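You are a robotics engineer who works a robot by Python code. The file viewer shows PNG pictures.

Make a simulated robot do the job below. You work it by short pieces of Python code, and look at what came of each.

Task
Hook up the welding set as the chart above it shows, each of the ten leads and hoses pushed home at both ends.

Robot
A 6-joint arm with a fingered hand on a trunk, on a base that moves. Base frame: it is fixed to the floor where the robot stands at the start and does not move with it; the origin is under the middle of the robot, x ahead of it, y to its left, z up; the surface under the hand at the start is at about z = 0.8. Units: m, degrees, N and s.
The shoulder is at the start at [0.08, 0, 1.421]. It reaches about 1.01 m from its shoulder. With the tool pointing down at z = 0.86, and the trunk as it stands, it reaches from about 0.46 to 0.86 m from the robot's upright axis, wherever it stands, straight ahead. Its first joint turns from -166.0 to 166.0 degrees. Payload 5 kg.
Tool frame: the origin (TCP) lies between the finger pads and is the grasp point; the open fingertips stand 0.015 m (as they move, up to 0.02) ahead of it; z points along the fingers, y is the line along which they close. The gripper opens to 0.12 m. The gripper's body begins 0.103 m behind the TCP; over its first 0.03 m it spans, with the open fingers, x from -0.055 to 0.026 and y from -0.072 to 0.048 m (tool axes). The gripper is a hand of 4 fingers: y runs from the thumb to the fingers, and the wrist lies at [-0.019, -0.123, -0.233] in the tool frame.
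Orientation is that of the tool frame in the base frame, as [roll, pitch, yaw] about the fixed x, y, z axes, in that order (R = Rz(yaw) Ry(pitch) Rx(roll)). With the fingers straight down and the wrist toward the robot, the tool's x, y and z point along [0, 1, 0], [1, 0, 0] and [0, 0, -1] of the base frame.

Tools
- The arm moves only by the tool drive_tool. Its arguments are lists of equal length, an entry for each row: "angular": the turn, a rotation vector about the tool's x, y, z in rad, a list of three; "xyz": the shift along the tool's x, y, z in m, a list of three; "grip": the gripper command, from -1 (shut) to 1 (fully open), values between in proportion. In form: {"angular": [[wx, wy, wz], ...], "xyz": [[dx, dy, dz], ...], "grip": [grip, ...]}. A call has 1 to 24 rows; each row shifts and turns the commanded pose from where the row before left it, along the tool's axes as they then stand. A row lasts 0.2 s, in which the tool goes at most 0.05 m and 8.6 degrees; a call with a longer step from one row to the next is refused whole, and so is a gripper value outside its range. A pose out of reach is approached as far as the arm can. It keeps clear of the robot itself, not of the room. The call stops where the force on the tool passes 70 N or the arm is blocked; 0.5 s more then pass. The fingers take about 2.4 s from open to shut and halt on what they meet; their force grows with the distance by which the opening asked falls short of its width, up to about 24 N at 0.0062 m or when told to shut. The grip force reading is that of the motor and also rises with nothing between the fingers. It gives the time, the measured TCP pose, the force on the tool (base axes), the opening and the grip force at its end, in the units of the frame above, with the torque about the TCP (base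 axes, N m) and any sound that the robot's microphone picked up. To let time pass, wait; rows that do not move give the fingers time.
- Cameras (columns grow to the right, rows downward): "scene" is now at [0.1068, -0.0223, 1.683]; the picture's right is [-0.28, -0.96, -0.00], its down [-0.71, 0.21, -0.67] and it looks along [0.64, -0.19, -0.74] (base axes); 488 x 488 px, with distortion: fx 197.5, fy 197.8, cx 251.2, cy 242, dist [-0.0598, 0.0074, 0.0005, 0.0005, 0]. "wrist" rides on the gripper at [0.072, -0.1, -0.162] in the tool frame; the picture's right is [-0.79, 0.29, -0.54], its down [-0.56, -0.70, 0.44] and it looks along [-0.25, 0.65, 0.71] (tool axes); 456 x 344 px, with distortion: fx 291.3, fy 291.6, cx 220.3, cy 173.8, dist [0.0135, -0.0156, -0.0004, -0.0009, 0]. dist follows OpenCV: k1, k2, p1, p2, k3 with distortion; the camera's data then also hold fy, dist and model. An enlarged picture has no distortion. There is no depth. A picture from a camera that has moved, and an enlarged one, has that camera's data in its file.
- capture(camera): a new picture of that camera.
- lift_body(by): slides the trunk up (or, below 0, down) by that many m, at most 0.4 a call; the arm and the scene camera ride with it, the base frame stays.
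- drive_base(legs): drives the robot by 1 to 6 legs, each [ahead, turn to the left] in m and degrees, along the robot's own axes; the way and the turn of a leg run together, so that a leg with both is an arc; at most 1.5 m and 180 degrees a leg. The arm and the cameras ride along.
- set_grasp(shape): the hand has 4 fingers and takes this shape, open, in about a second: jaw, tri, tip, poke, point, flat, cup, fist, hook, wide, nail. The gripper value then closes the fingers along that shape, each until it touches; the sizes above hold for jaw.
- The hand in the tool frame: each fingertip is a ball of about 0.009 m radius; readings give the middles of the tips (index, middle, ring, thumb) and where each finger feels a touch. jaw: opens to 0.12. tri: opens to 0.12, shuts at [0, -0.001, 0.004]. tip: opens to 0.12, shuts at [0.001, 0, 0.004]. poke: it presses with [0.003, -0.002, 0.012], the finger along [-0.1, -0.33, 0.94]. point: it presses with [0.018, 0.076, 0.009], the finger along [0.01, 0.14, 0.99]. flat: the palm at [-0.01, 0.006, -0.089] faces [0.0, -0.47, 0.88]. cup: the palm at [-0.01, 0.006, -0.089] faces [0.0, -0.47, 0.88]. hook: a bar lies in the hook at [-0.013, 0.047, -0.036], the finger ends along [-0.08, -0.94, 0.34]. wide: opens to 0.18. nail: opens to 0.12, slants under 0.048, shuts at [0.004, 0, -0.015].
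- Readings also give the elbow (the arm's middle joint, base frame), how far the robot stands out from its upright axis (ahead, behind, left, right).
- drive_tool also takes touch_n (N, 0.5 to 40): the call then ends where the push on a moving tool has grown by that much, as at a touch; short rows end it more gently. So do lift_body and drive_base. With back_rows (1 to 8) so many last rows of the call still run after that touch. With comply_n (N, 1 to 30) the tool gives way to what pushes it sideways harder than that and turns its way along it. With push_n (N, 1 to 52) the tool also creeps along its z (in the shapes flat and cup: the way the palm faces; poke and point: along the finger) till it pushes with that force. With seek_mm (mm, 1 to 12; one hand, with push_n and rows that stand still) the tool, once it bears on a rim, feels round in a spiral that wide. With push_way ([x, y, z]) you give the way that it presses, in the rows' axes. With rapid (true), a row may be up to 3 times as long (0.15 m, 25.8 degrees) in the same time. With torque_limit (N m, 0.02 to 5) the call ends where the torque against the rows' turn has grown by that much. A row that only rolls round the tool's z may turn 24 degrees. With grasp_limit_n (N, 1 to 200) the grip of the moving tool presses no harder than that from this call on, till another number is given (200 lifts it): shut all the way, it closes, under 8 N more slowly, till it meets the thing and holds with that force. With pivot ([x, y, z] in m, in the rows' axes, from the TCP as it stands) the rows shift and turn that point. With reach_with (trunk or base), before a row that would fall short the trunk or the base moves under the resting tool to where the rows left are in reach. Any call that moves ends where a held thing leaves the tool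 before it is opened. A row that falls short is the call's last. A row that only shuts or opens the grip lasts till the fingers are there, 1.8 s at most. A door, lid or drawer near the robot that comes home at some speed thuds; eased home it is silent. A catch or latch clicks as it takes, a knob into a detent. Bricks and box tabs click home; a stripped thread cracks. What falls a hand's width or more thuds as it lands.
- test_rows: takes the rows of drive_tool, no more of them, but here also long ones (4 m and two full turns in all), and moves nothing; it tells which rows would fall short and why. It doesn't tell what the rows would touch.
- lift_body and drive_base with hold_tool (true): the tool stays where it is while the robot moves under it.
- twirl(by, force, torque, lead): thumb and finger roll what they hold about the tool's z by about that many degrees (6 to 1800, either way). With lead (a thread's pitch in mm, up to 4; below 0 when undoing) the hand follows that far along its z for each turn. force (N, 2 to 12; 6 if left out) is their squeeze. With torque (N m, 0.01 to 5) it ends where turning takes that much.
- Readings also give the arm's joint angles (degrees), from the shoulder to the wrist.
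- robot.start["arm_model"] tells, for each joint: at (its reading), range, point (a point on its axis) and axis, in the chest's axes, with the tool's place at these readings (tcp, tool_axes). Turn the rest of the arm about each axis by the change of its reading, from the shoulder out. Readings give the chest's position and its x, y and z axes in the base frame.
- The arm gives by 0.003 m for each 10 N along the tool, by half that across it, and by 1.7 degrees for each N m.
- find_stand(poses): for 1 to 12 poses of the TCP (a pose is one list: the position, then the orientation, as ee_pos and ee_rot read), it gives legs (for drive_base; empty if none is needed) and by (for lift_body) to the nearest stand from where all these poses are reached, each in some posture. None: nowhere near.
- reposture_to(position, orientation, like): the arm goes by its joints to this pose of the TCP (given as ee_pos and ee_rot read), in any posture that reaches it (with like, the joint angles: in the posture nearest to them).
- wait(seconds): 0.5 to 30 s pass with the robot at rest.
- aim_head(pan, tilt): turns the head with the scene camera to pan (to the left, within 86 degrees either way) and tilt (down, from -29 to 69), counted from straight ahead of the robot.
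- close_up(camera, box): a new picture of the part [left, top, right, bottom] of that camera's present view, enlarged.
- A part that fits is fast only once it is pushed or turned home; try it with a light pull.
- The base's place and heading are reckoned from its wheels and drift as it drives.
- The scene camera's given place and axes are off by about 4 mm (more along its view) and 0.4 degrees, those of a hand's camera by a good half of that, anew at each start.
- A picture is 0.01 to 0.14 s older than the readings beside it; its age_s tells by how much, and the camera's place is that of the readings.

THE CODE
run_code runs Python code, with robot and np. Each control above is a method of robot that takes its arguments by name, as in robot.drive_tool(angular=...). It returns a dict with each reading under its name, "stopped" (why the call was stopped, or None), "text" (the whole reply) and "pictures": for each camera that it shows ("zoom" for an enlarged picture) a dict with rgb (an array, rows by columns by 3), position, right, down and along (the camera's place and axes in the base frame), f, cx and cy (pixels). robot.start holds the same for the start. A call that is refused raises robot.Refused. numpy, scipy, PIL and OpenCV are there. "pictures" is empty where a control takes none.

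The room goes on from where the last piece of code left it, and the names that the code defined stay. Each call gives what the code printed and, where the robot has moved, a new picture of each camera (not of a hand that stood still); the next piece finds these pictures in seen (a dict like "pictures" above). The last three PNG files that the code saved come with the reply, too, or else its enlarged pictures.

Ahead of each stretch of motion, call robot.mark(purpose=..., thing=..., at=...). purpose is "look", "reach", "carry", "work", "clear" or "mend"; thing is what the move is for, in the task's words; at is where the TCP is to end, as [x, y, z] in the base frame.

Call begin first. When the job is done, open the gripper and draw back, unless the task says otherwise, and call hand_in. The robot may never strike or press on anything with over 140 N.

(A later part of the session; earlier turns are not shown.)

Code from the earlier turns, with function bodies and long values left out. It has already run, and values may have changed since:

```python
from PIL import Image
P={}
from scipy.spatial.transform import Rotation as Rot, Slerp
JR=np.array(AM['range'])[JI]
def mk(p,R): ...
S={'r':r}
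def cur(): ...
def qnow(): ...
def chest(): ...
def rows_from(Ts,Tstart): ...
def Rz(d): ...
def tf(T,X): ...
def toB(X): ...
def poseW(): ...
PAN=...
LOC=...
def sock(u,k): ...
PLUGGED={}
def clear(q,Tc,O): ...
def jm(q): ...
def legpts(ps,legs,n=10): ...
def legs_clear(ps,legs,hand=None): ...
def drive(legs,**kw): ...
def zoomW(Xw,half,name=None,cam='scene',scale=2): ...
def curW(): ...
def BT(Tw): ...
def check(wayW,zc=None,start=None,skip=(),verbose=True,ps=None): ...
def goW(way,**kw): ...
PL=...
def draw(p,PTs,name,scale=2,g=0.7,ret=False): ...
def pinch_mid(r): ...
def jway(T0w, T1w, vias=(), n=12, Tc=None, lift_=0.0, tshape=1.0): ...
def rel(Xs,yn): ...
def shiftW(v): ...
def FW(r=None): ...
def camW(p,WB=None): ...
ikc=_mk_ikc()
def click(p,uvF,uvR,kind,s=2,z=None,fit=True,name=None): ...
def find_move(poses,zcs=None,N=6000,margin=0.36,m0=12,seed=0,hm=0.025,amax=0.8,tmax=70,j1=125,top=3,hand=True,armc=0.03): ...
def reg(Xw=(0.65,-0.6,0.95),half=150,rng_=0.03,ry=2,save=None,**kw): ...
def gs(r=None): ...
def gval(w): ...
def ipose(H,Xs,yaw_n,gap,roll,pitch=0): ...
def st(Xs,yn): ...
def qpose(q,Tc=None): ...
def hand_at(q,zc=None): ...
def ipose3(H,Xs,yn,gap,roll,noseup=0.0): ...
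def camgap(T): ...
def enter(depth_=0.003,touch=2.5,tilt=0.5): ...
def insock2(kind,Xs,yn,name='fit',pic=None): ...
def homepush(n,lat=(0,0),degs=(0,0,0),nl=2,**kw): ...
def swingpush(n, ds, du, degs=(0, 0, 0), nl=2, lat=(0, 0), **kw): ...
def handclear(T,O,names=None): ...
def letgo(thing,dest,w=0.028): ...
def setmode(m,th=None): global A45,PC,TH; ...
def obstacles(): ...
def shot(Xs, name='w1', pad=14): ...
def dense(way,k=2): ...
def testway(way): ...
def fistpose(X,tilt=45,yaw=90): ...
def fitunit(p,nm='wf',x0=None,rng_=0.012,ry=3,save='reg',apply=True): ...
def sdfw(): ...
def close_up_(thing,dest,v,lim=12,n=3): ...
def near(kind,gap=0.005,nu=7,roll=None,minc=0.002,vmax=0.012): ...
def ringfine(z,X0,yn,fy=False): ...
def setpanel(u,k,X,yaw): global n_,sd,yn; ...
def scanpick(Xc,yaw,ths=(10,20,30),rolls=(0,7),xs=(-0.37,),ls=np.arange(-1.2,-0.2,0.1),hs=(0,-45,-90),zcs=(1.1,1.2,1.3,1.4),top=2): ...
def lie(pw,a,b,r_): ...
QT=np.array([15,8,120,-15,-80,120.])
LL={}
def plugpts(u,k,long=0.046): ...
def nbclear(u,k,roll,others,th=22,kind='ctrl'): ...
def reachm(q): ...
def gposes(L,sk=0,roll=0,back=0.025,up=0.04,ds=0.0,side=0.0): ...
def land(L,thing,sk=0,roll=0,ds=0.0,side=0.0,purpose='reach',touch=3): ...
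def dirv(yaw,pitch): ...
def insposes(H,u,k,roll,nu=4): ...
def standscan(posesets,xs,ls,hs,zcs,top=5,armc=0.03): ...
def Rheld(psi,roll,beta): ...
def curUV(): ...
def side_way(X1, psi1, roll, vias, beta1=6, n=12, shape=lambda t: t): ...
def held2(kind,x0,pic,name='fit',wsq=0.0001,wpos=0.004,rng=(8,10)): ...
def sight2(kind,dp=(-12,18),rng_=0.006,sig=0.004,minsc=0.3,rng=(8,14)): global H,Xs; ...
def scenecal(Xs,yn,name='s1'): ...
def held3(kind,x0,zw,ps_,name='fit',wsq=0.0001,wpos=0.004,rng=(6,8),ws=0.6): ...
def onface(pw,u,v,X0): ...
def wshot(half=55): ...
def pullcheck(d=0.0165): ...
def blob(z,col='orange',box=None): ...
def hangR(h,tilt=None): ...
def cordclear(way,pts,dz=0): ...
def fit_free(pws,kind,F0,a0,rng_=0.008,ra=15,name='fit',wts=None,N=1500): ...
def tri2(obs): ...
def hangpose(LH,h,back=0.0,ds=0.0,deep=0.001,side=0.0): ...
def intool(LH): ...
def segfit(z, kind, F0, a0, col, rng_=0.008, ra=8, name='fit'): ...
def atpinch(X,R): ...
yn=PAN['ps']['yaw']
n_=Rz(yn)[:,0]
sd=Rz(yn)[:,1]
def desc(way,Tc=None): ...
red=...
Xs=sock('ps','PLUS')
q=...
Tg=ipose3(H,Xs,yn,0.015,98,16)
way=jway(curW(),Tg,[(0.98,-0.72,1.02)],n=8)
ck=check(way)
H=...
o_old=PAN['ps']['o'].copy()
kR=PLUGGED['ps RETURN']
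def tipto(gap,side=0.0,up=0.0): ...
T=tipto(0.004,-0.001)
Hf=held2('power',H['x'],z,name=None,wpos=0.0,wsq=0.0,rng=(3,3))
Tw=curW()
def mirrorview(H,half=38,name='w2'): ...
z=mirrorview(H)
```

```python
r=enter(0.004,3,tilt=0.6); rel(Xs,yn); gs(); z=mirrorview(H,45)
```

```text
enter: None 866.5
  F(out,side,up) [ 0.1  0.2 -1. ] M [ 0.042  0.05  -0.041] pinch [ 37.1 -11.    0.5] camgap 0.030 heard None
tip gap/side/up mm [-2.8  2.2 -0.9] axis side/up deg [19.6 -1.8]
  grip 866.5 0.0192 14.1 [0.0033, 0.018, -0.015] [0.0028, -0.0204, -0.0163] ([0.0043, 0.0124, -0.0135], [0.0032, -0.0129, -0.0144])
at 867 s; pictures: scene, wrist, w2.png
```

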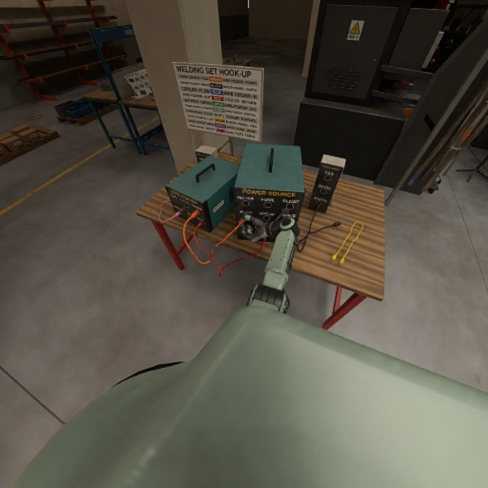

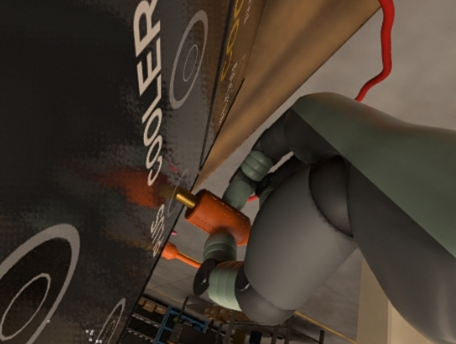

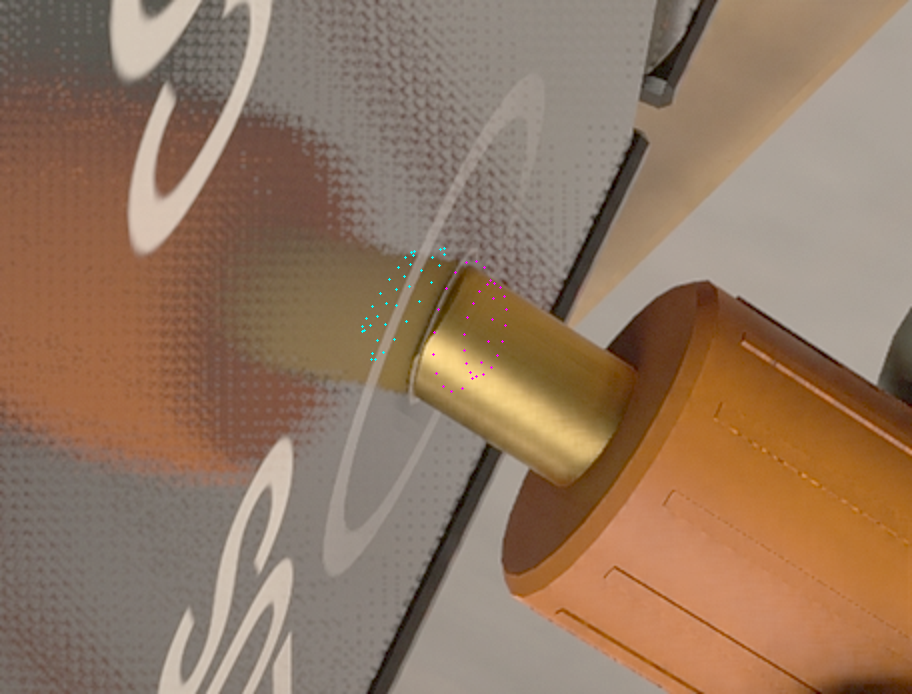

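```python
def straighten(end,dth=0.0,n=4,touch=6,rest=2):
    # carry the pinch on an arc about the hole to end=(out,side,up) in mm; turn the hand by dth about the pinch line
    Tw=curW(); mid=pinch_mid(S['r']); p0=Rz(-yn)@(tf(Tw,mid)-Xs); p1=np.array(end)/1000; way=[]
    for t in np.linspace(0,1,n+1)[1:]:
        v=p0*(1-t)+p1*t; v*=(np.linalg.norm(p0)*(1-t*t)+np.linalg.norm(p1)*t*t)/np.linalg.norm(v)
        R=Tw[:3,:3]@Rot.from_rotvec([0,np.radians(dth*t),0]).as_matrix(); way.append(mk(Xs+Rz(yn)@v-R@mid,R))
    ang,xyz=rows_from([BT(T) for T in way],cur()); print(handclear(way[-1],obstacles()))
    r=robot.drive_tool(angular=ang+[[0,0,0]]*rest,xyz=xyz+[[0,0,0]]*rest,grip=[S['grip']]*(n+rest),touch_n=touch); S['r']=r; print(r['stopped'] and r['stopped'][:30]); st(Xs,yn); gs(); return r
r=straighten((35.5,1.2,-0.5),dth=8,n=5); x,Xr=insock2('power',Xs,yn)
```

```text
{'ps': 0.025}
None
  F(out,side,up) [ 4.7 -2.8 -0.9] M [ 0.042  0.117 -0.029] pinch [33.9 -1.1 -1.7] camgap 0.053 heard None
  grip 868.4 0.0183 13.5 [0.0033, 0.018, -0.015] [0.0027, -0.0186, -0.0167] ([0.0033, 0.0125, -0.0123], [0.0051, -0.0133, -0.0097])
ring [ 0.833  -0.7264  0.9868] shift (out,side,up) mm [-0.4  1.1 -2.3] score 0.81
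in socket: gap 12.6 mm, tail side -5.6 up -0.4 deg score 0.64 pinch [35.3 -1.3  0.3]
at 868 s; pictures: scene, wrist, fit.png
```

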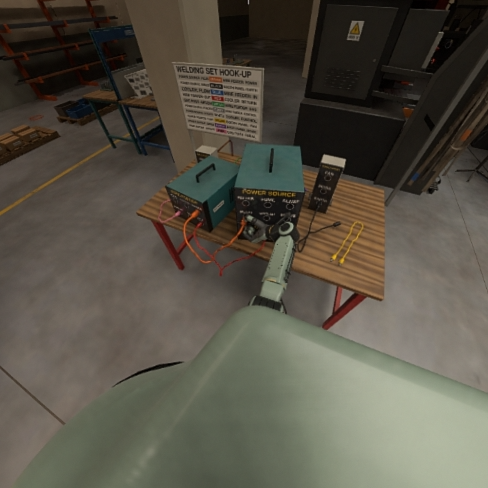

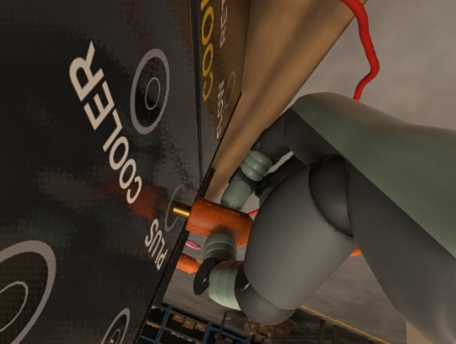

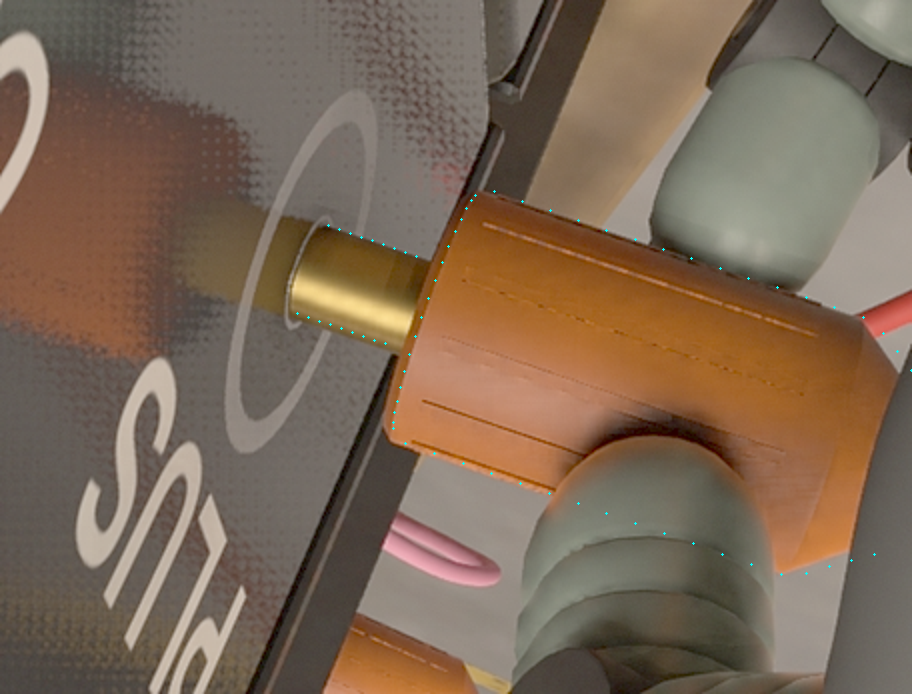

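```python
r=straighten((35.3,2.0,-0.8),dth=-6,n=3); x,Xr=insock2('power',Xs,yn)
```

```text
{'ps': 0.017}
None
  F(out,side,up) [ 4.8 -1.9 -1.7] M [ 0.031  0.069 -0.053] pinch [35.  1.  0.] camgap 0.037 heard None
  grip 869.5 0.0182 14.0 [0.0033, 0.018, -0.015] [0.0041, -0.0192, -0.0161] ([0.0034, 0.012, -0.0121], [0.0061, -0.0126, -0.0096])
ring [ 0.8343 -0.7273  0.9889] shift (out,side,up) mm [ 0.5 -0.2 -0.2] score 0.65
in socket: gap 10.4 mm, tail side -2.2 up -0.2 deg score 0.61 pinch [33.7  1.5  0.8]
at 870 s; pictures: scene, wrist, fit.png
```

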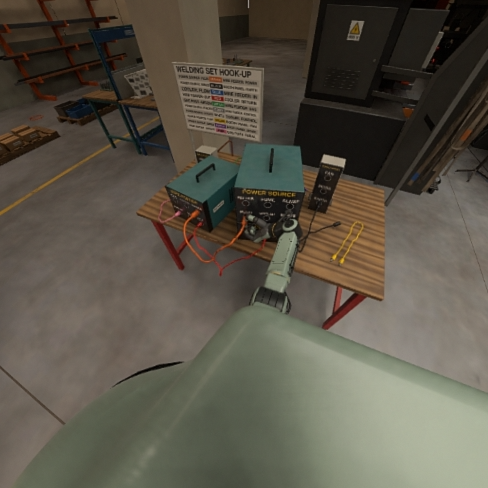

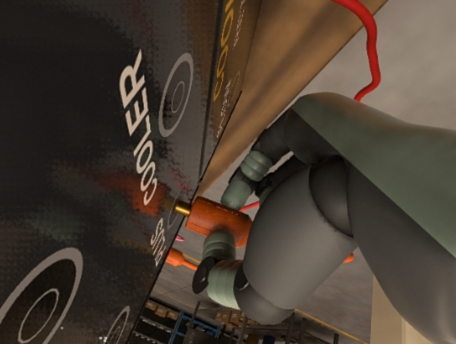

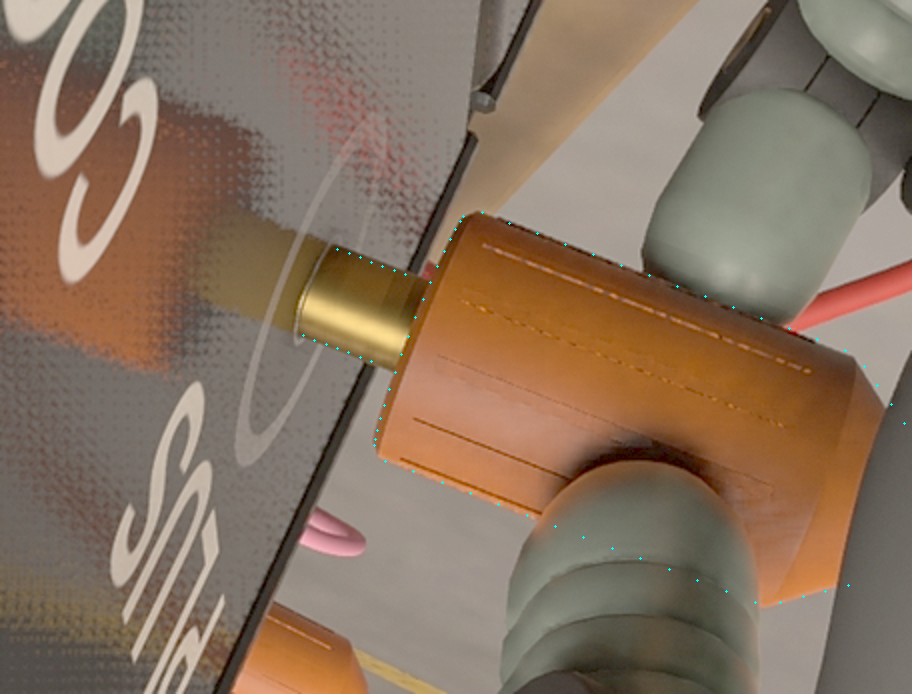

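```python
r=homepush(10,lat=(0.9,0.2),degs=(0,0,3,-3,-3,3),nl=2); gs(); x,Xr=insock2('power',Xs,yn); print(handclear(curW(),obstacles()))
```

```text
None 871.1
  F(out,side,up) [ 7.4 -1.9  0.2] M [ 0.015  0.024 -0.1  ] pinch [30.7  2.8 -1.1] camgap 0.032 heard None
  grip 871.1 0.0181 14.3 [0.0033, 0.018, -0.015] [0.0022, -0.0197, -0.0161] ([0.003, 0.0118, -0.0123], [0.0053, -0.0115, -0.0103])
ring [ 0.833  -0.7271  0.9877] shift (out,side,up) mm [-0.6  0.4 -1.4] score 0.58
in socket: gap 7.5 mm, tail side 0.6 up -0.5 deg score 0.48 pinch [30.5  1.9  0.3]
{'ps': 0.011}
at 871 s; pictures: scene, wrist, fit.png
```

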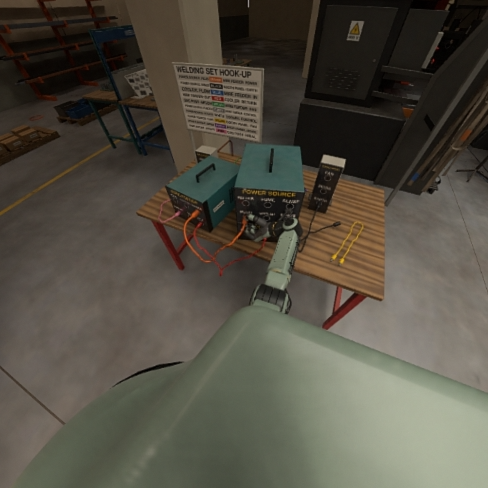

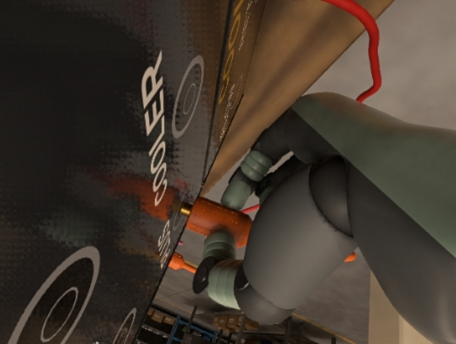

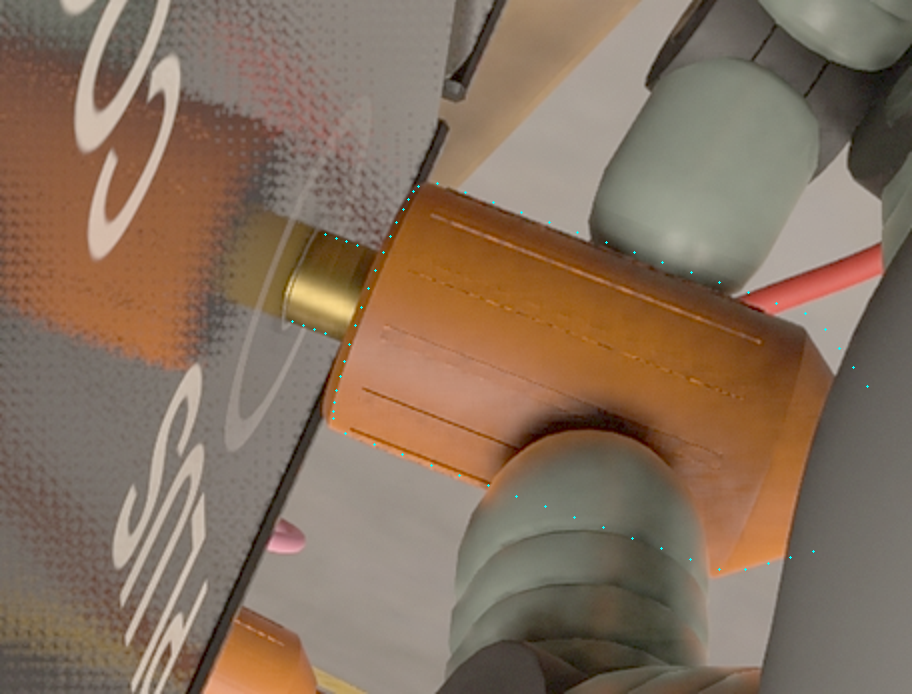

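```python
def regrip2(move,unload,w,lim=24,dth=0):
    R=curW()[:3,:3]; g0=S['grip']; go_=gval(w); M=R.T@Rz(yn); mid=pinch_mid(S['r'])
    xyz=[M@[unload,0,0],np.zeros(3),M@(np.array(move)/1000),np.zeros(3),np.zeros(3),np.zeros(3)]; ang=[[0,0,0]]*2+[[0,np.radians(dth),0]]+[[0,0,0]]*3
    r=robot.drive_tool(angular=ang,xyz=[v.tolist() for v in xyz],grip=[g0,go_,go_,go_,-1,-1],grasp_limit_n=lim,pivot=mid.tolist()); S['r']=r; S['grip']=-1
    print('regrip',r['stopped'],r['time_s']); st(Xs,yn); gs(); return r
r=regrip2((4.5,-2.2,0.5),0.004,0.027,dth=1.5); x,Xr=insock2('power',Xs,yn); print(handclear(curW(),obstacles()))
```

```text
regrip None 874.3
  F(out,side,up) [ 0.7 -0.6 -0.1] M [-0.039 -0.086 -0.014] pinch [38.2  1.4 -1.4] camgap 0.043 heard None
  grip 874.3 0.0189 24.3 [0.0064, 0.0177, -0.0147] [0.0022, -0.0188, -0.0167] ([0.0047, 0.0123, -0.0134], [0.0037, -0.0128, -0.0133])
ring [ 0.8341 -0.725   0.987 ] shift (out,side,up) mm [ 1.1  2.  -2.1] score 0.74
in socket: gap 8.0 mm, tail side -0.2 up 1.3 deg score 0.53 pinch [38.7  1.3  0.2]
{'ps': 0.024}
at 874 s; pictures: scene, wrist, fit.png
```

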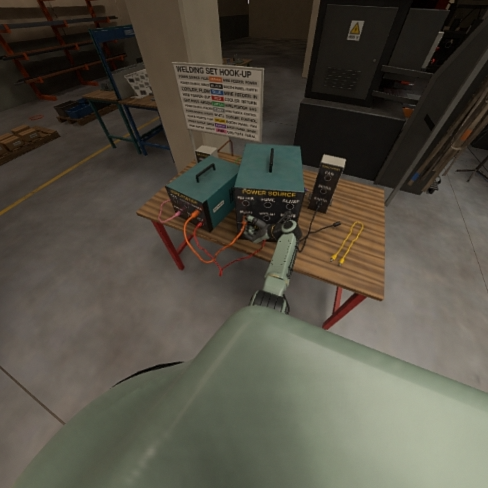

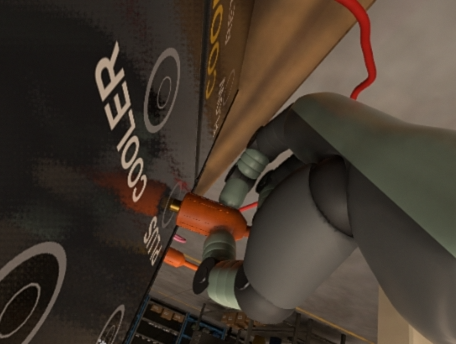

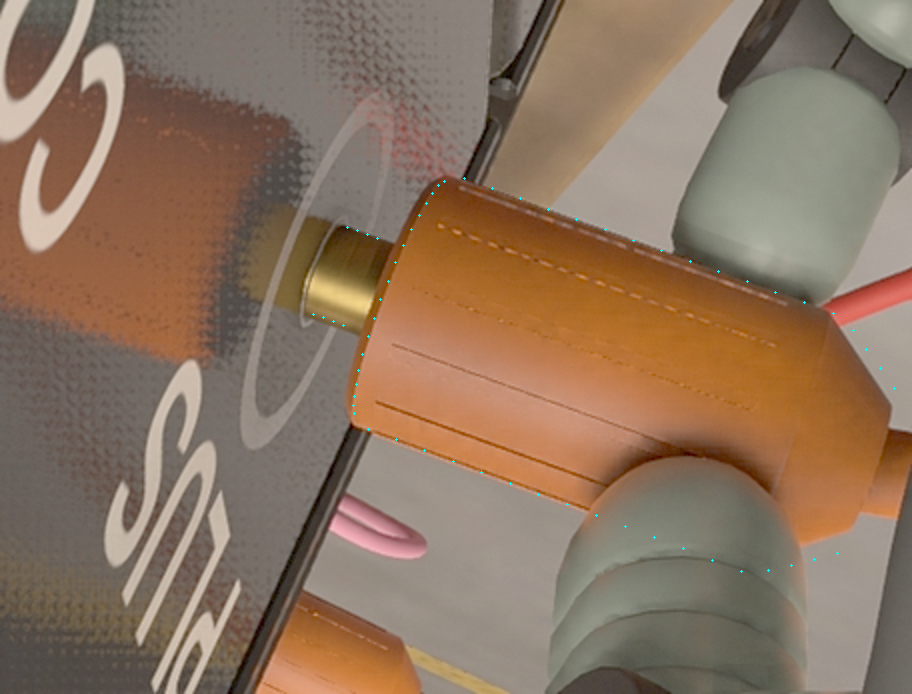

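```python
r=swingpush(25,0,-1,(0,0,0,4,4,-4,-4,-4,4,0)); gs(); wshot(); print(handclear(curW(),obstacles()))
```

```text
None 876.5
  F(out,side,up) [21.6 -0.2  0.5] M [ 0.055 -0.131 -0.065] pinch [32.6  1.4 -1.3] camgap 0.037 heard None
  grip 876.5 0.0195 24.0 [0.0064, 0.0177, -0.0147] [-0.0011, -0.0184, -0.0177] ([0.0039, 0.0119, -0.0118], [-0.0007, -0.0118, -0.0149])
{'ps': 0.017}
at 876 s; pictures: scene, wrist, w2.png
```

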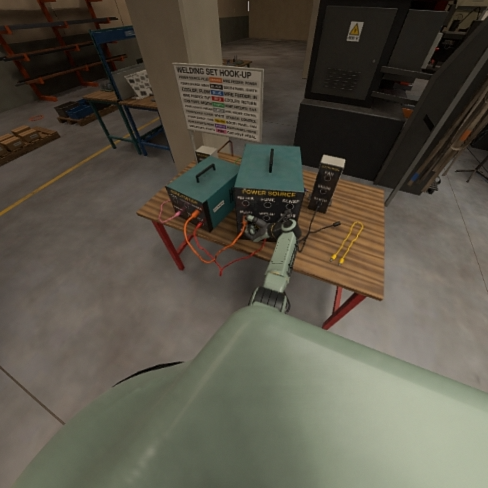

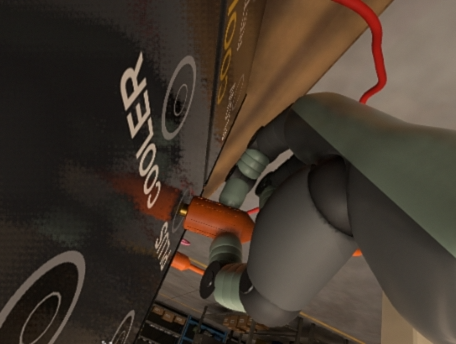

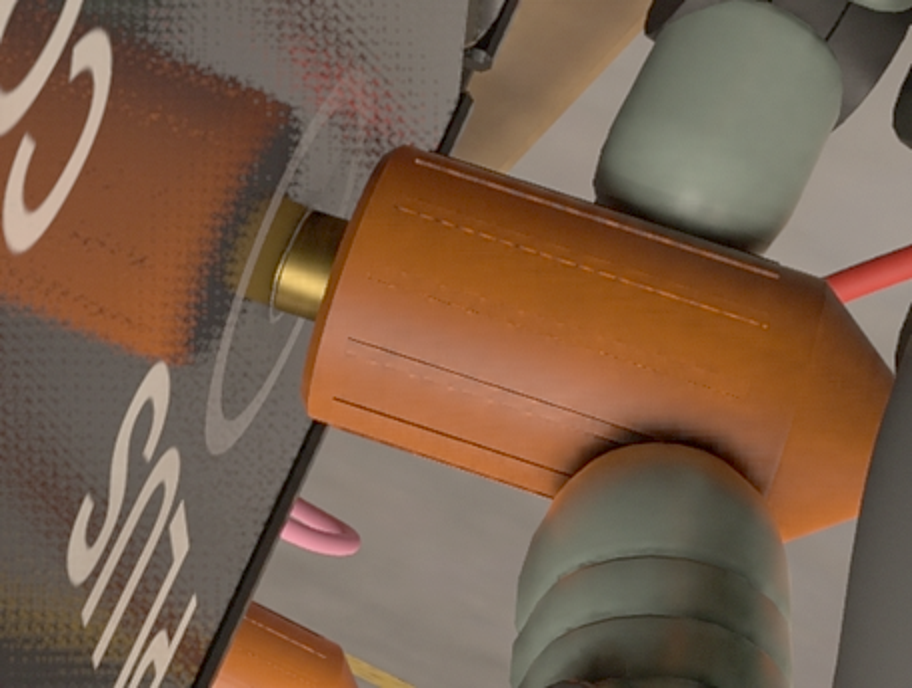

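```python
r=swingpush(26,0.5,3,(0,0,0,4,4,-4,-4,-4,4,0),lat=(0,1.5)); gs(); wshot(); print(handclear(curW(),obstacles()))
```

```text
None 878.7
  F(out,side,up) [25.1 -0.3 -1.2] M [ 0.012 -0.038 -0.094] pinch [25.2  3.6  1.1] camgap 0.024 heard snap
  grip 878.7 0.0194 24.0 [0.0064, 0.0177, -0.0147] [-0.0011, -0.0184, -0.0177] ([0.0042, 0.0118, -0.0124], [0.0009, -0.0119, -0.0148])
{'ps': 0.004}
at 879 s; pictures: scene, wrist, w2.png
```

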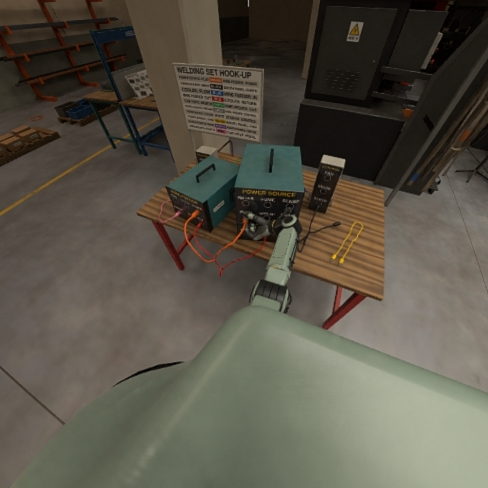

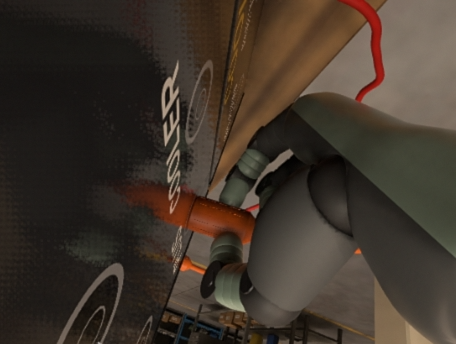

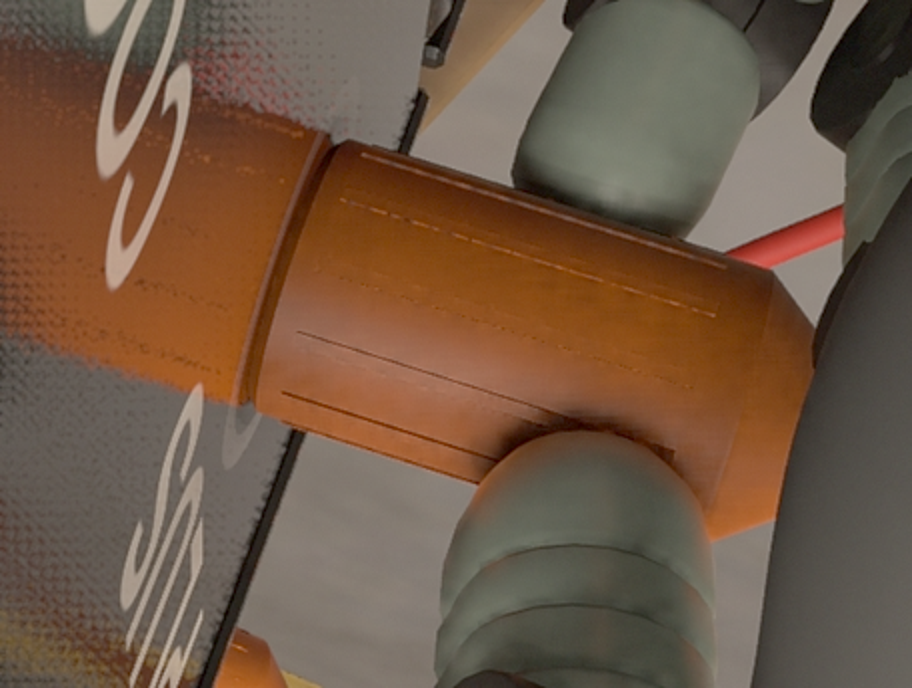

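```python
f,dp=pullcheck(0.018)
if f>2 and dp<6:
    PLUGGED['ps PLUS']=(Xs.copy(),yn); zt=curW()[:3,2]; Ta=shiftW(-zt*0.04+n_*0.01); Tb=Ta.copy(); Tb[:3,3]+=-zt*0.03+n_*0.08+[0,0,0.05]
    letgo('orange lead',Tb[:3,3],w=0.036)
    Tt=qpose(QT); way=[Ta,Tb]+jway(Tb,Tt,[(1.2,-0.75,1.08)],n=8); ck=check(way[1:],start=Ta); print(np.array([T[:3,3] for T in way]).round(2))
    r=goW([Ta,Tb],vmax=0.022,quiet=True); FW(); z=zoomW((0.92,-0.85,0.88),60,'s1')
```

```text
None 879.5 TCP W [ 0.861  -0.7305  0.9917] {}
  F W [-10.1  -1.8  -2.7] T W [-0.028  0.03   0.12 ] tips [0.0063, 0.018, -0.0156] [0.0022, -0.0194, -0.0177]
pull 10.2 N, pinch moved 2.1 mm None
joint margin 1 [  45.    5.  134.   12. -103.  118.] clear 0.034 ('plug ps PLUS', 'idx') max step 6 end q [ 15.   8. 120. -15. -80. 120.]
[[ 0.88 -0.69  0.99]
 [ 0.96 -0.64  1.03]
 [ 1.02 -0.67  1.04]
 [ 1.07 -0.7   1.05]
 [ 1.12 -0.74  1.06]
 [ 1.17 -0.79  1.06]
 [ 1.22 -0.84  1.07]
 [ 1.26 -0.9   1.06]
 [ 1.29 -0.96  1.06]
 [ 1.33 -1.03  1.06]]
  F W [-0.1  0.2 -0.1] T W [-0.022 -0.001  0.01 ] tips [0.0034, 0.0285, -0.0151] [0.0023, -0.0289, -0.0172]
at 884 s; pictures: scene, wrist, s1.png
```

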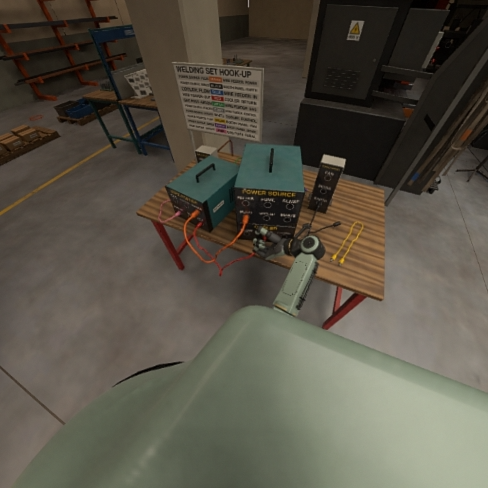

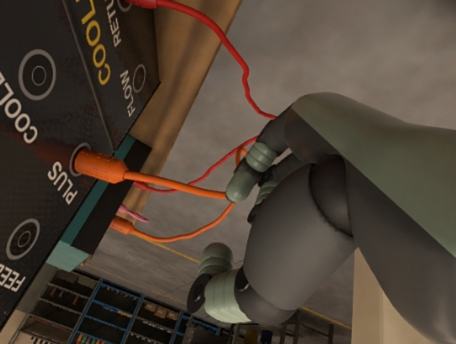

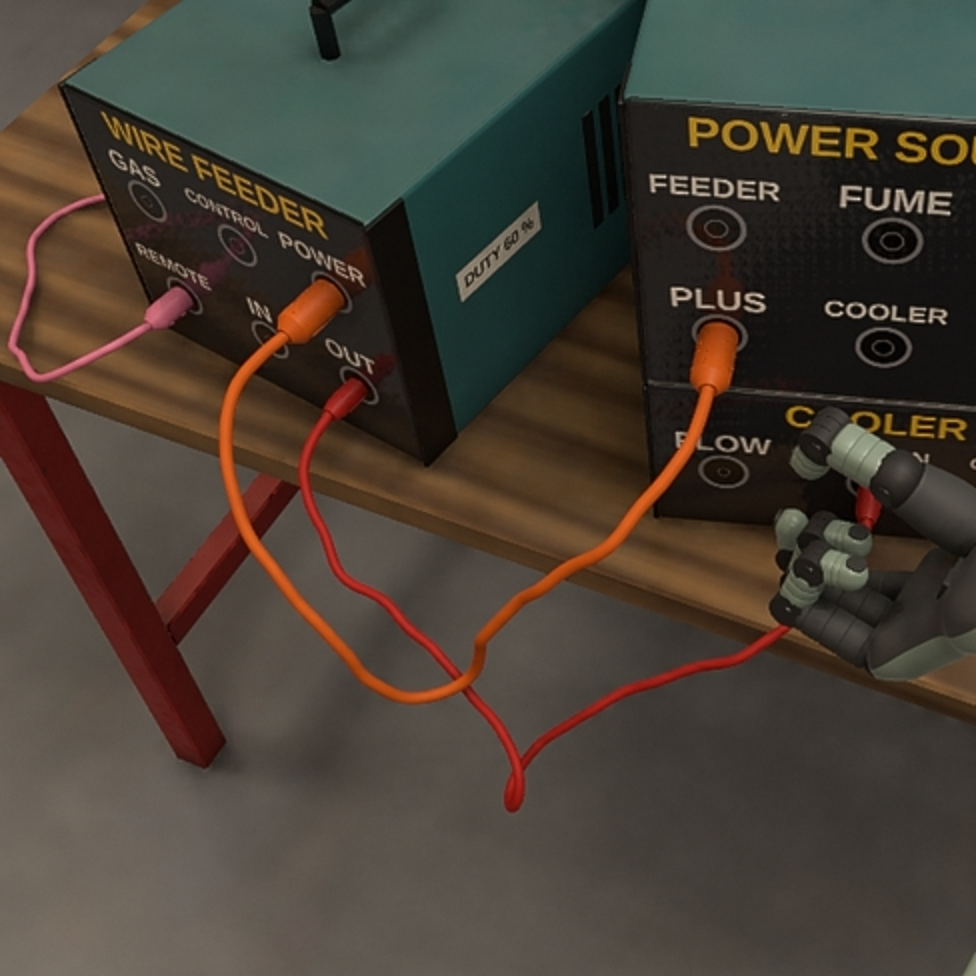

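```python
setmode('nail',26); p=P['s2'] if False else None
QT2=np.array([72,6,116,8,-72,50.]); way=jway(curW(),qpose(QT2),n=6); ck=check(way); print(qpose(QT2)[:3,3])
ps=poseW(); Lg=[[-0.30,0.4],[-0.87,90],[-0.97,0],[-0.755,90],[-0.50,0]]; print(legpts(ps,Lg,1),legs_clear(ps,Lg,hand_at(QT2)))
if ck[0]>5 and ck[1]>0.02 and legs_clear(ps,Lg,hand_at(QT2))[1]>0.06:
    robot.mark(purpose='reach',thing='blue hose',at=toB(np.array([0.1,-0.58,0.81])).tolist())
    r=goW(way,grip=gval(0.029),quiet=True); drive(Lg); reg((0.4,-0.8,0.9),half=120,rng_=0.08,ry=4,save='reg')
```

```text
joint margin 15 [  96.   21.   89.   60. -100.  110.] clear 0.069 ('plug ps PLUS', 'idx') max step 3 end q [ 72.   6. 116.   8. -72.  50.]
[ 0.9998 -0.7037  0.9993]
[[  1.5284  -0.0757 -90.0436]
 [  0.975    0.4786  -0.0436]
 [  0.005    0.4793  -0.0436]
 [ -0.4761  -0.001   89.9564]
 [ -0.4764  -0.501   89.9564]] (np.float64(0.4758582842401114), np.float64(0.0797501619083591))
stopped: None | time_s: 907.7 | ee_pos: [0.7261, 0.7185, 1.0] | force: [-0.1, 0.2, 0.3] | robot x, y, heading: [0.1068, 0.7063, 58.7]
  W [-0.4876 -0.4045 88.0564]
register [-0.0158  0.0025 -0.03  ] score 0.512
  at [-0.5034 -0.402  88.0264]
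at 908 s; pictures: scene, wrist, reg.png
```

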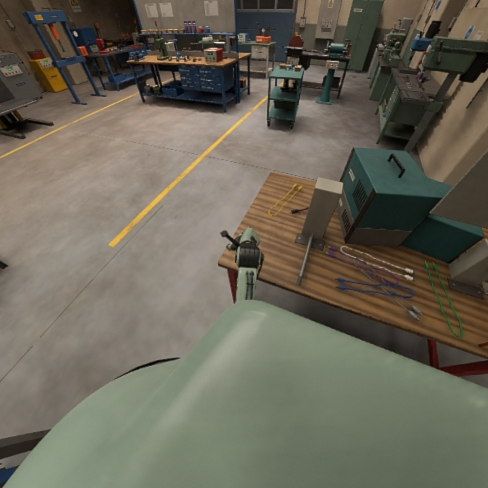

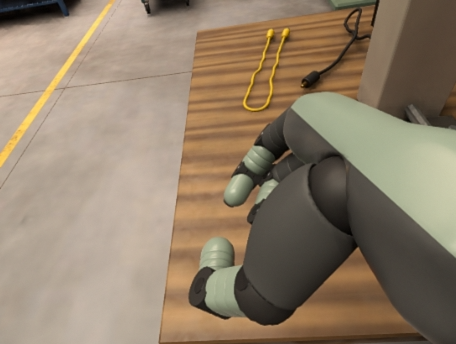

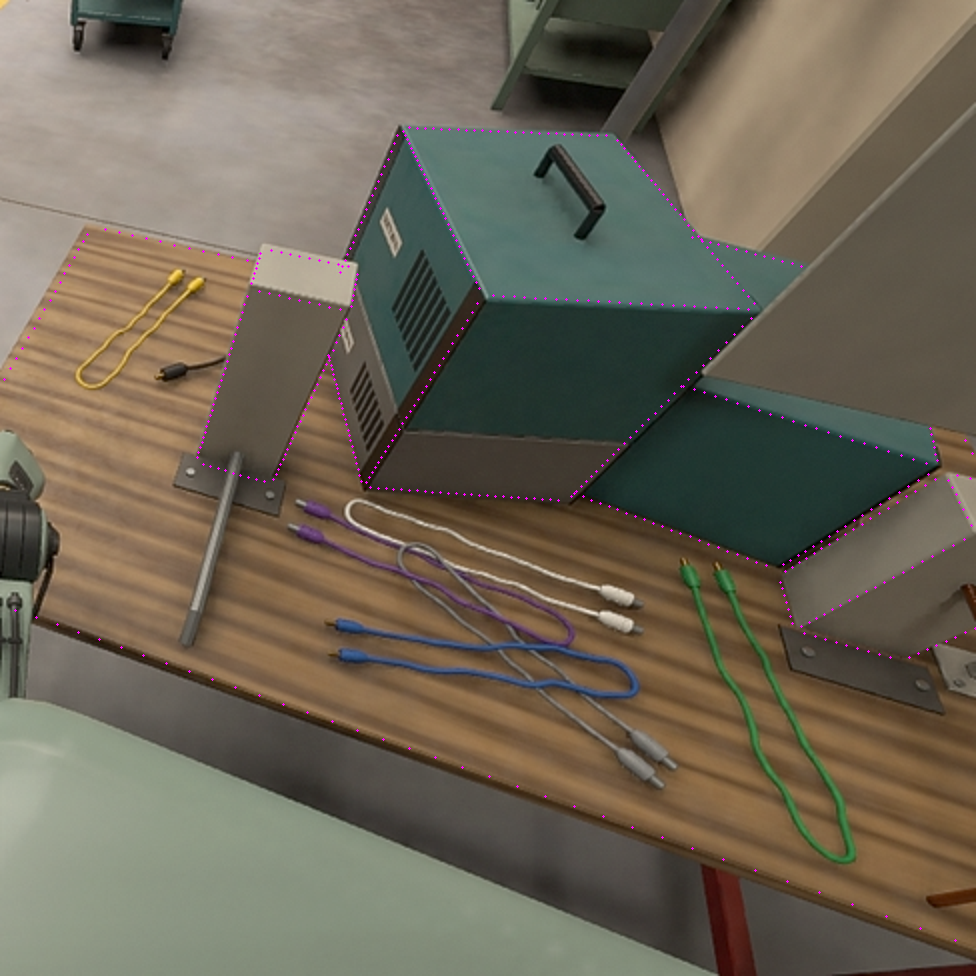

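```python
import inspect,time
print(PLUGGED.keys(), LOC, poseW(), qnow(), S['r']['chest position'])
p=robot.capture(camera='scene')['pictures']['scene']; Image.fromarray(p['rgb']).resize((976,976),Image.BICUBIC).save('s.png')
z=zoomW((0.2,-0.6,0.81),75,'z1')
```

```text
dict_keys(['bp EARTH', 'ps RETURN', 'wf OUT', 'gp PEDAL', 'wf REMOTE', 'wf POWER', 'ps PLUS']) {'ps': {'FEEDER': (-0.1007, 0.2753), 'FUME': (0, 0.2753), 'SENSE': (0.1007, 0.2753), 'PLUS': (-0.1007, 0.1895), 'COOLER': (0, 0.1895), 'MINUS': (0.1007, 0.1895), 'FLOW': (-0.1007, 0.0583), 'RETURN': (0, 0.0583), 'CONTROL': (0.1007, 0.0583)}, 'wf': {'GAS': (-0.0852, 0.148), 'CONTROL': (0, 0.148), 'POWER': (0.0852, 0.148), 'REMOTE': (-0.0852, 0.0576), 'IN': (0, 0.0576), 'OUT': (0.0852, 0.0576)}, 'bp': {'FAN': (0, 0.2495), 'SENSE': (0, 0.1587), 'EARTH': (0, 0.0679)}, 'gp': {'ARGON': (0, 0.15), 'PEDAL': (0, 0.06)}} [-0.5034 -0.402  88.0264] [ 72.3   6.  115.7   8.3 -71.5  49.5] [0.1052, 0.7057, 1.4231]
at 908 s; pictures: s.png, z1.png
```

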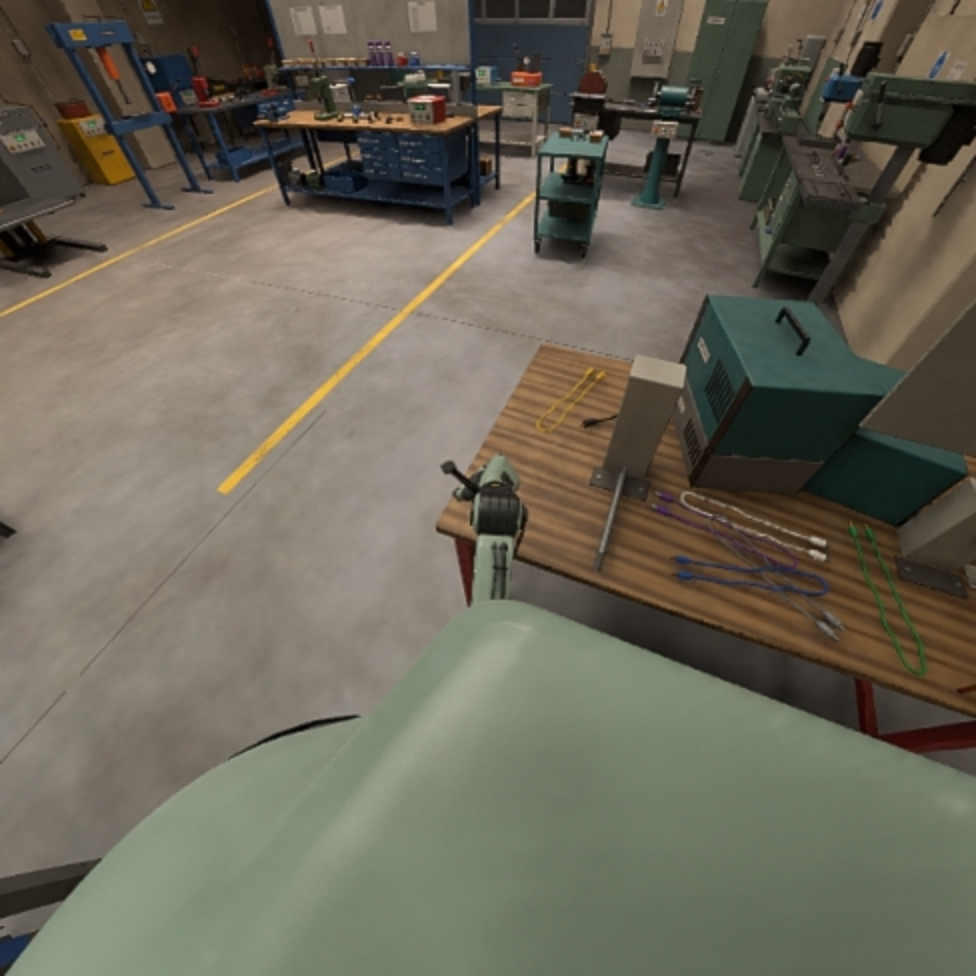

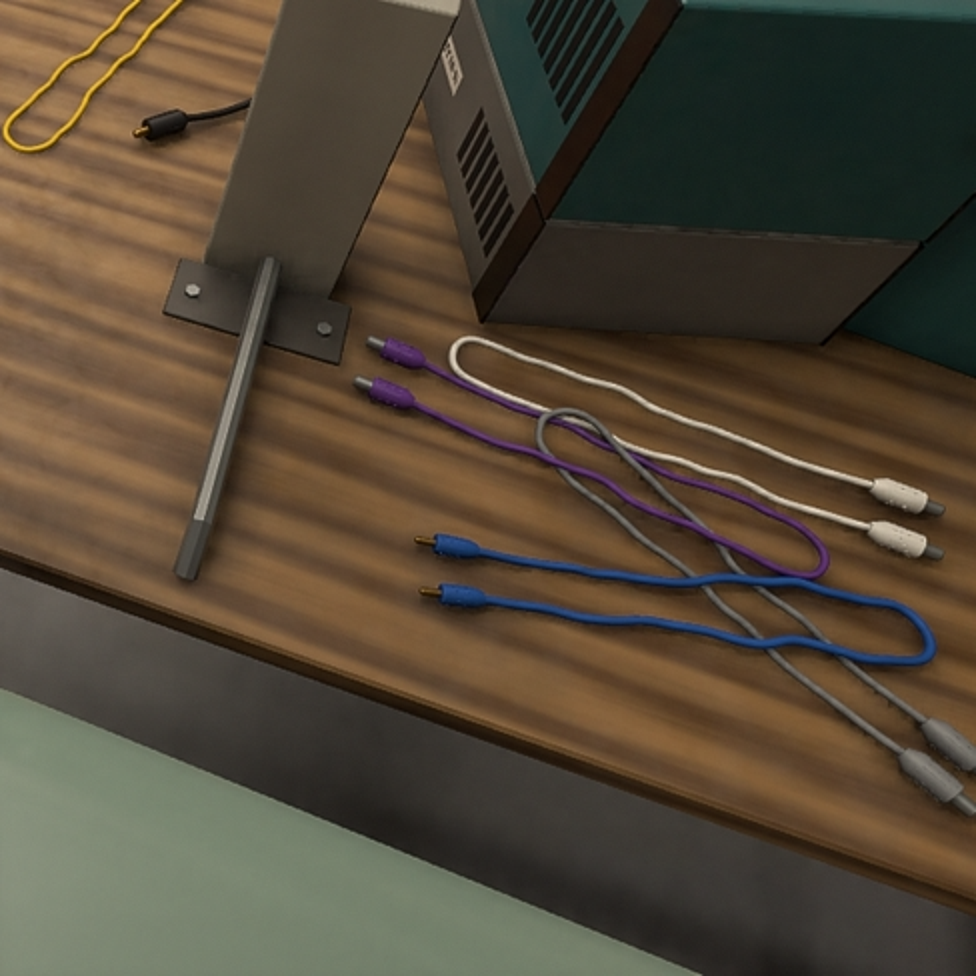

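```python
z=zoomW((0.125,-0.58,0.81),22,'z1')
```

```text
at 908 s; pictures: z1.png
```

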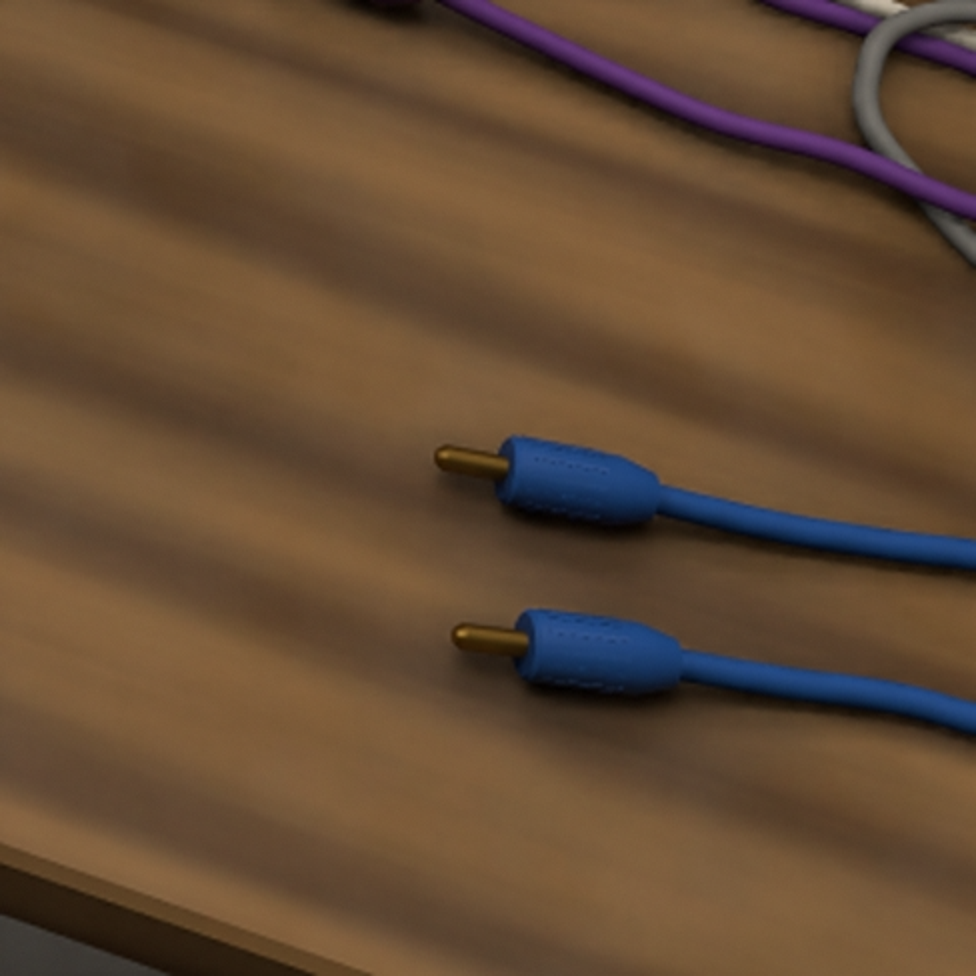

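```python
LL['bl1']=click(P['z1'],(508,468),(660,499),'hose'); LL['bl2']=click(P['z1'],(527,645),(682,664),'hose',name='fit')
Tc=S['WB']@chest(); Ci=np.linalg.inv(Tc); O=obstacles()
for th in (20,26,32):
    setmode('nail',th)
    for k in ('bl1','bl2'):
        G,Tp=gposes(LL[k],ds=0.004); qs=[ikc(Ci@T) for T in (Tp,G)]
        print(th,k,[None if q is None else (q.round(0).tolist(),round(jm(q)),round(reachm(q),3),clear(q,Tc,O)[:3]) for q in qs])
print(O.keys())
```

```text
lying F [ 0.1313 -0.5845  0.8085] yaw 98.9 shift [-0.3  0.8  0.9] score 0.65
lying F [ 0.0884 -0.5934  0.8085] yaw 103.6 shift [ 0.2  0.8 -0.1] score 0.65
20 bl1 [None, None]
20 bl2 [None, None]
26 bl1 [None, None]
26 bl2 [None, None]
32 bl1 [None, None]
32 bl2 [None, None]
dict_keys(['table', 'ps', 'psh', 'wf', 'wfh', 'gp', 'bp', 'chart', 'post', 'spipe', 'cpipe', 'pillar', 'legFR', 'legFL', 'plug bp EARTH', 'plug ps RETURN', 'plug wf OUT', 'plug gp PEDAL', 'plug wf REMOTE', 'plug wf POWER', 'plug ps PLUS', 'floor', 'crossR'])
at 908 s; pictures: fit.png
```

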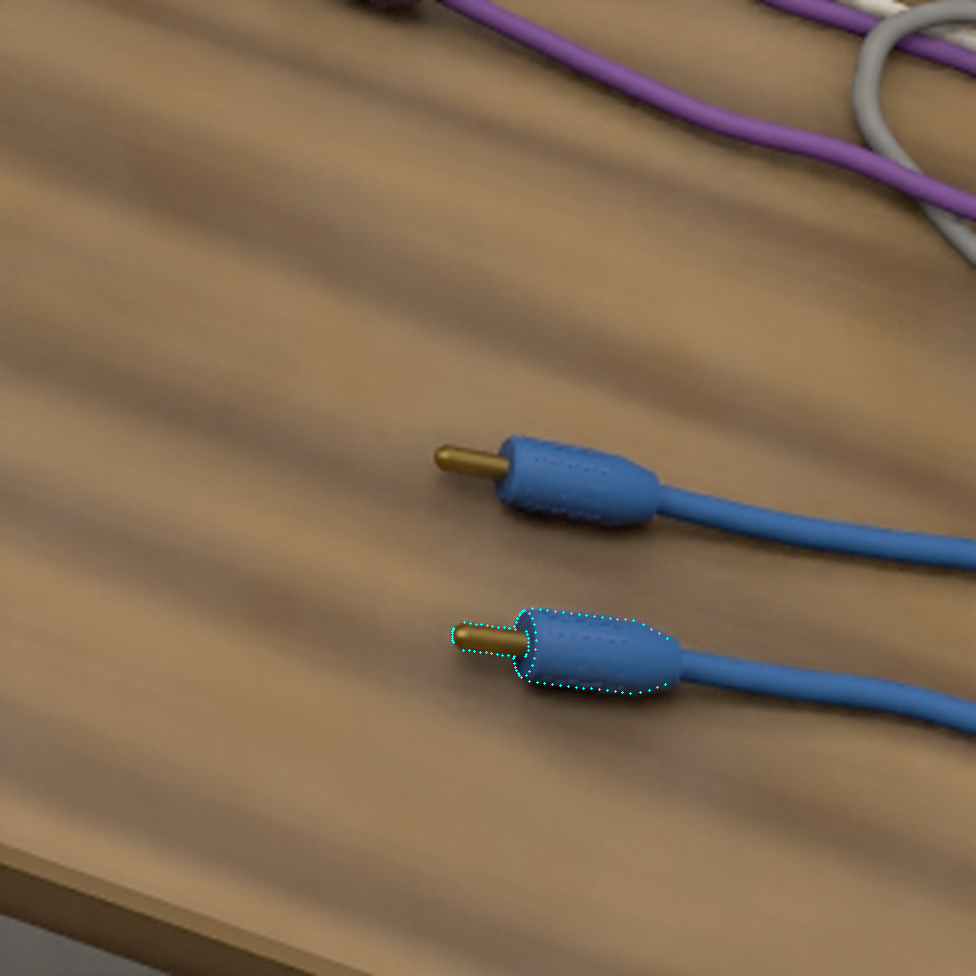

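```python
print(JR)
setmode('nail',26)
for k in ('bl1','bl2'):
    G,Tp=gposes(LL[k],ds=0.004)
    print(k); out=find_move([Tp,G],zcs=[1.3,1.36],N=5000,amax=0.9,tmax=90,top=4,margin=0.33)
```

```text
[[-164.  164.]
 [ -66.  124.]
 [   2.  147.]
 [-164.  164.]
 [-115.  115.]
 [-172.  172.]]
bl1
0.27 ([[-0.123, 0.7]], 1.4231, array([-0.5068, -0.5249, 88.7721])) [[119.0, 42.0, 35.0, 45.0, -67.0, -45.0], [117.0, 43.0, 26.0, 48.0, -60.0, -50.0]]
0.27 ([[-0.123, 0.2]], 1.4231, array([-0.5074, -0.525 , 88.2255])) [[119.0, 42.0, 35.0, 45.0, -67.0, -45.0], [117.0, 43.0, 27.0, 48.0, -60.0, -50.0]]
0.28 ([[-0.126, 2.2]], 1.4231, array([-0.5053, -0.5279, 90.1834])) [[120.0, 42.0, 36.0, 45.0, -67.0, -45.0], [118.0, 43.0, 27.0, 48.0, -60.0, -50.0]]
0.28 ([[-0.129, -1.2]], 1.4231, array([-0.5091, -0.5305, 86.8288])) [[117.0, 41.0, 37.0, 45.0, -67.0, -44.0], [115.0, 42.0, 29.0, 47.0, -61.0, -49.0]]
bl2
0.25 ([[-0.097, -4.2]], 1.4231, array([-0.5102, -0.4983, 83.8175])) [[119.0, 41.0, 37.0, 45.0, -74.0, -51.0], [117.0, 40.0, 32.0, 47.0, -69.0, -55.0]]
0.26 ([[-0.099, -6.1]], 1.4231, array([-0.5121, -0.501 , 81.8961])) [[117.0, 41.0, 39.0, 45.0, -74.0, -51.0], [115.0, 39.0, 34.0, 47.0, -69.0, -54.0]]
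0.26 ([[-0.104, -5.2]], 1.4231, array([-0.5117, -0.5057, 82.7947])) [[117.0, 40.0, 40.0, 45.0, -74.0, -50.0], [116.0, 39.0, 35.0, 46.0, -69.0, -53.0]]
0.26 ([[-0.112, -1.5]], 1.4231, array([-0.5087, -0.5138, 86.5067])) [[120.0, 39.0, 41.0, 45.0, -74.0, -49.0], [119.0, 38.0, 36.0, 46.0, -69.0, -52.0]]
at 908 s; pictures: none, as the robot has not moved
```

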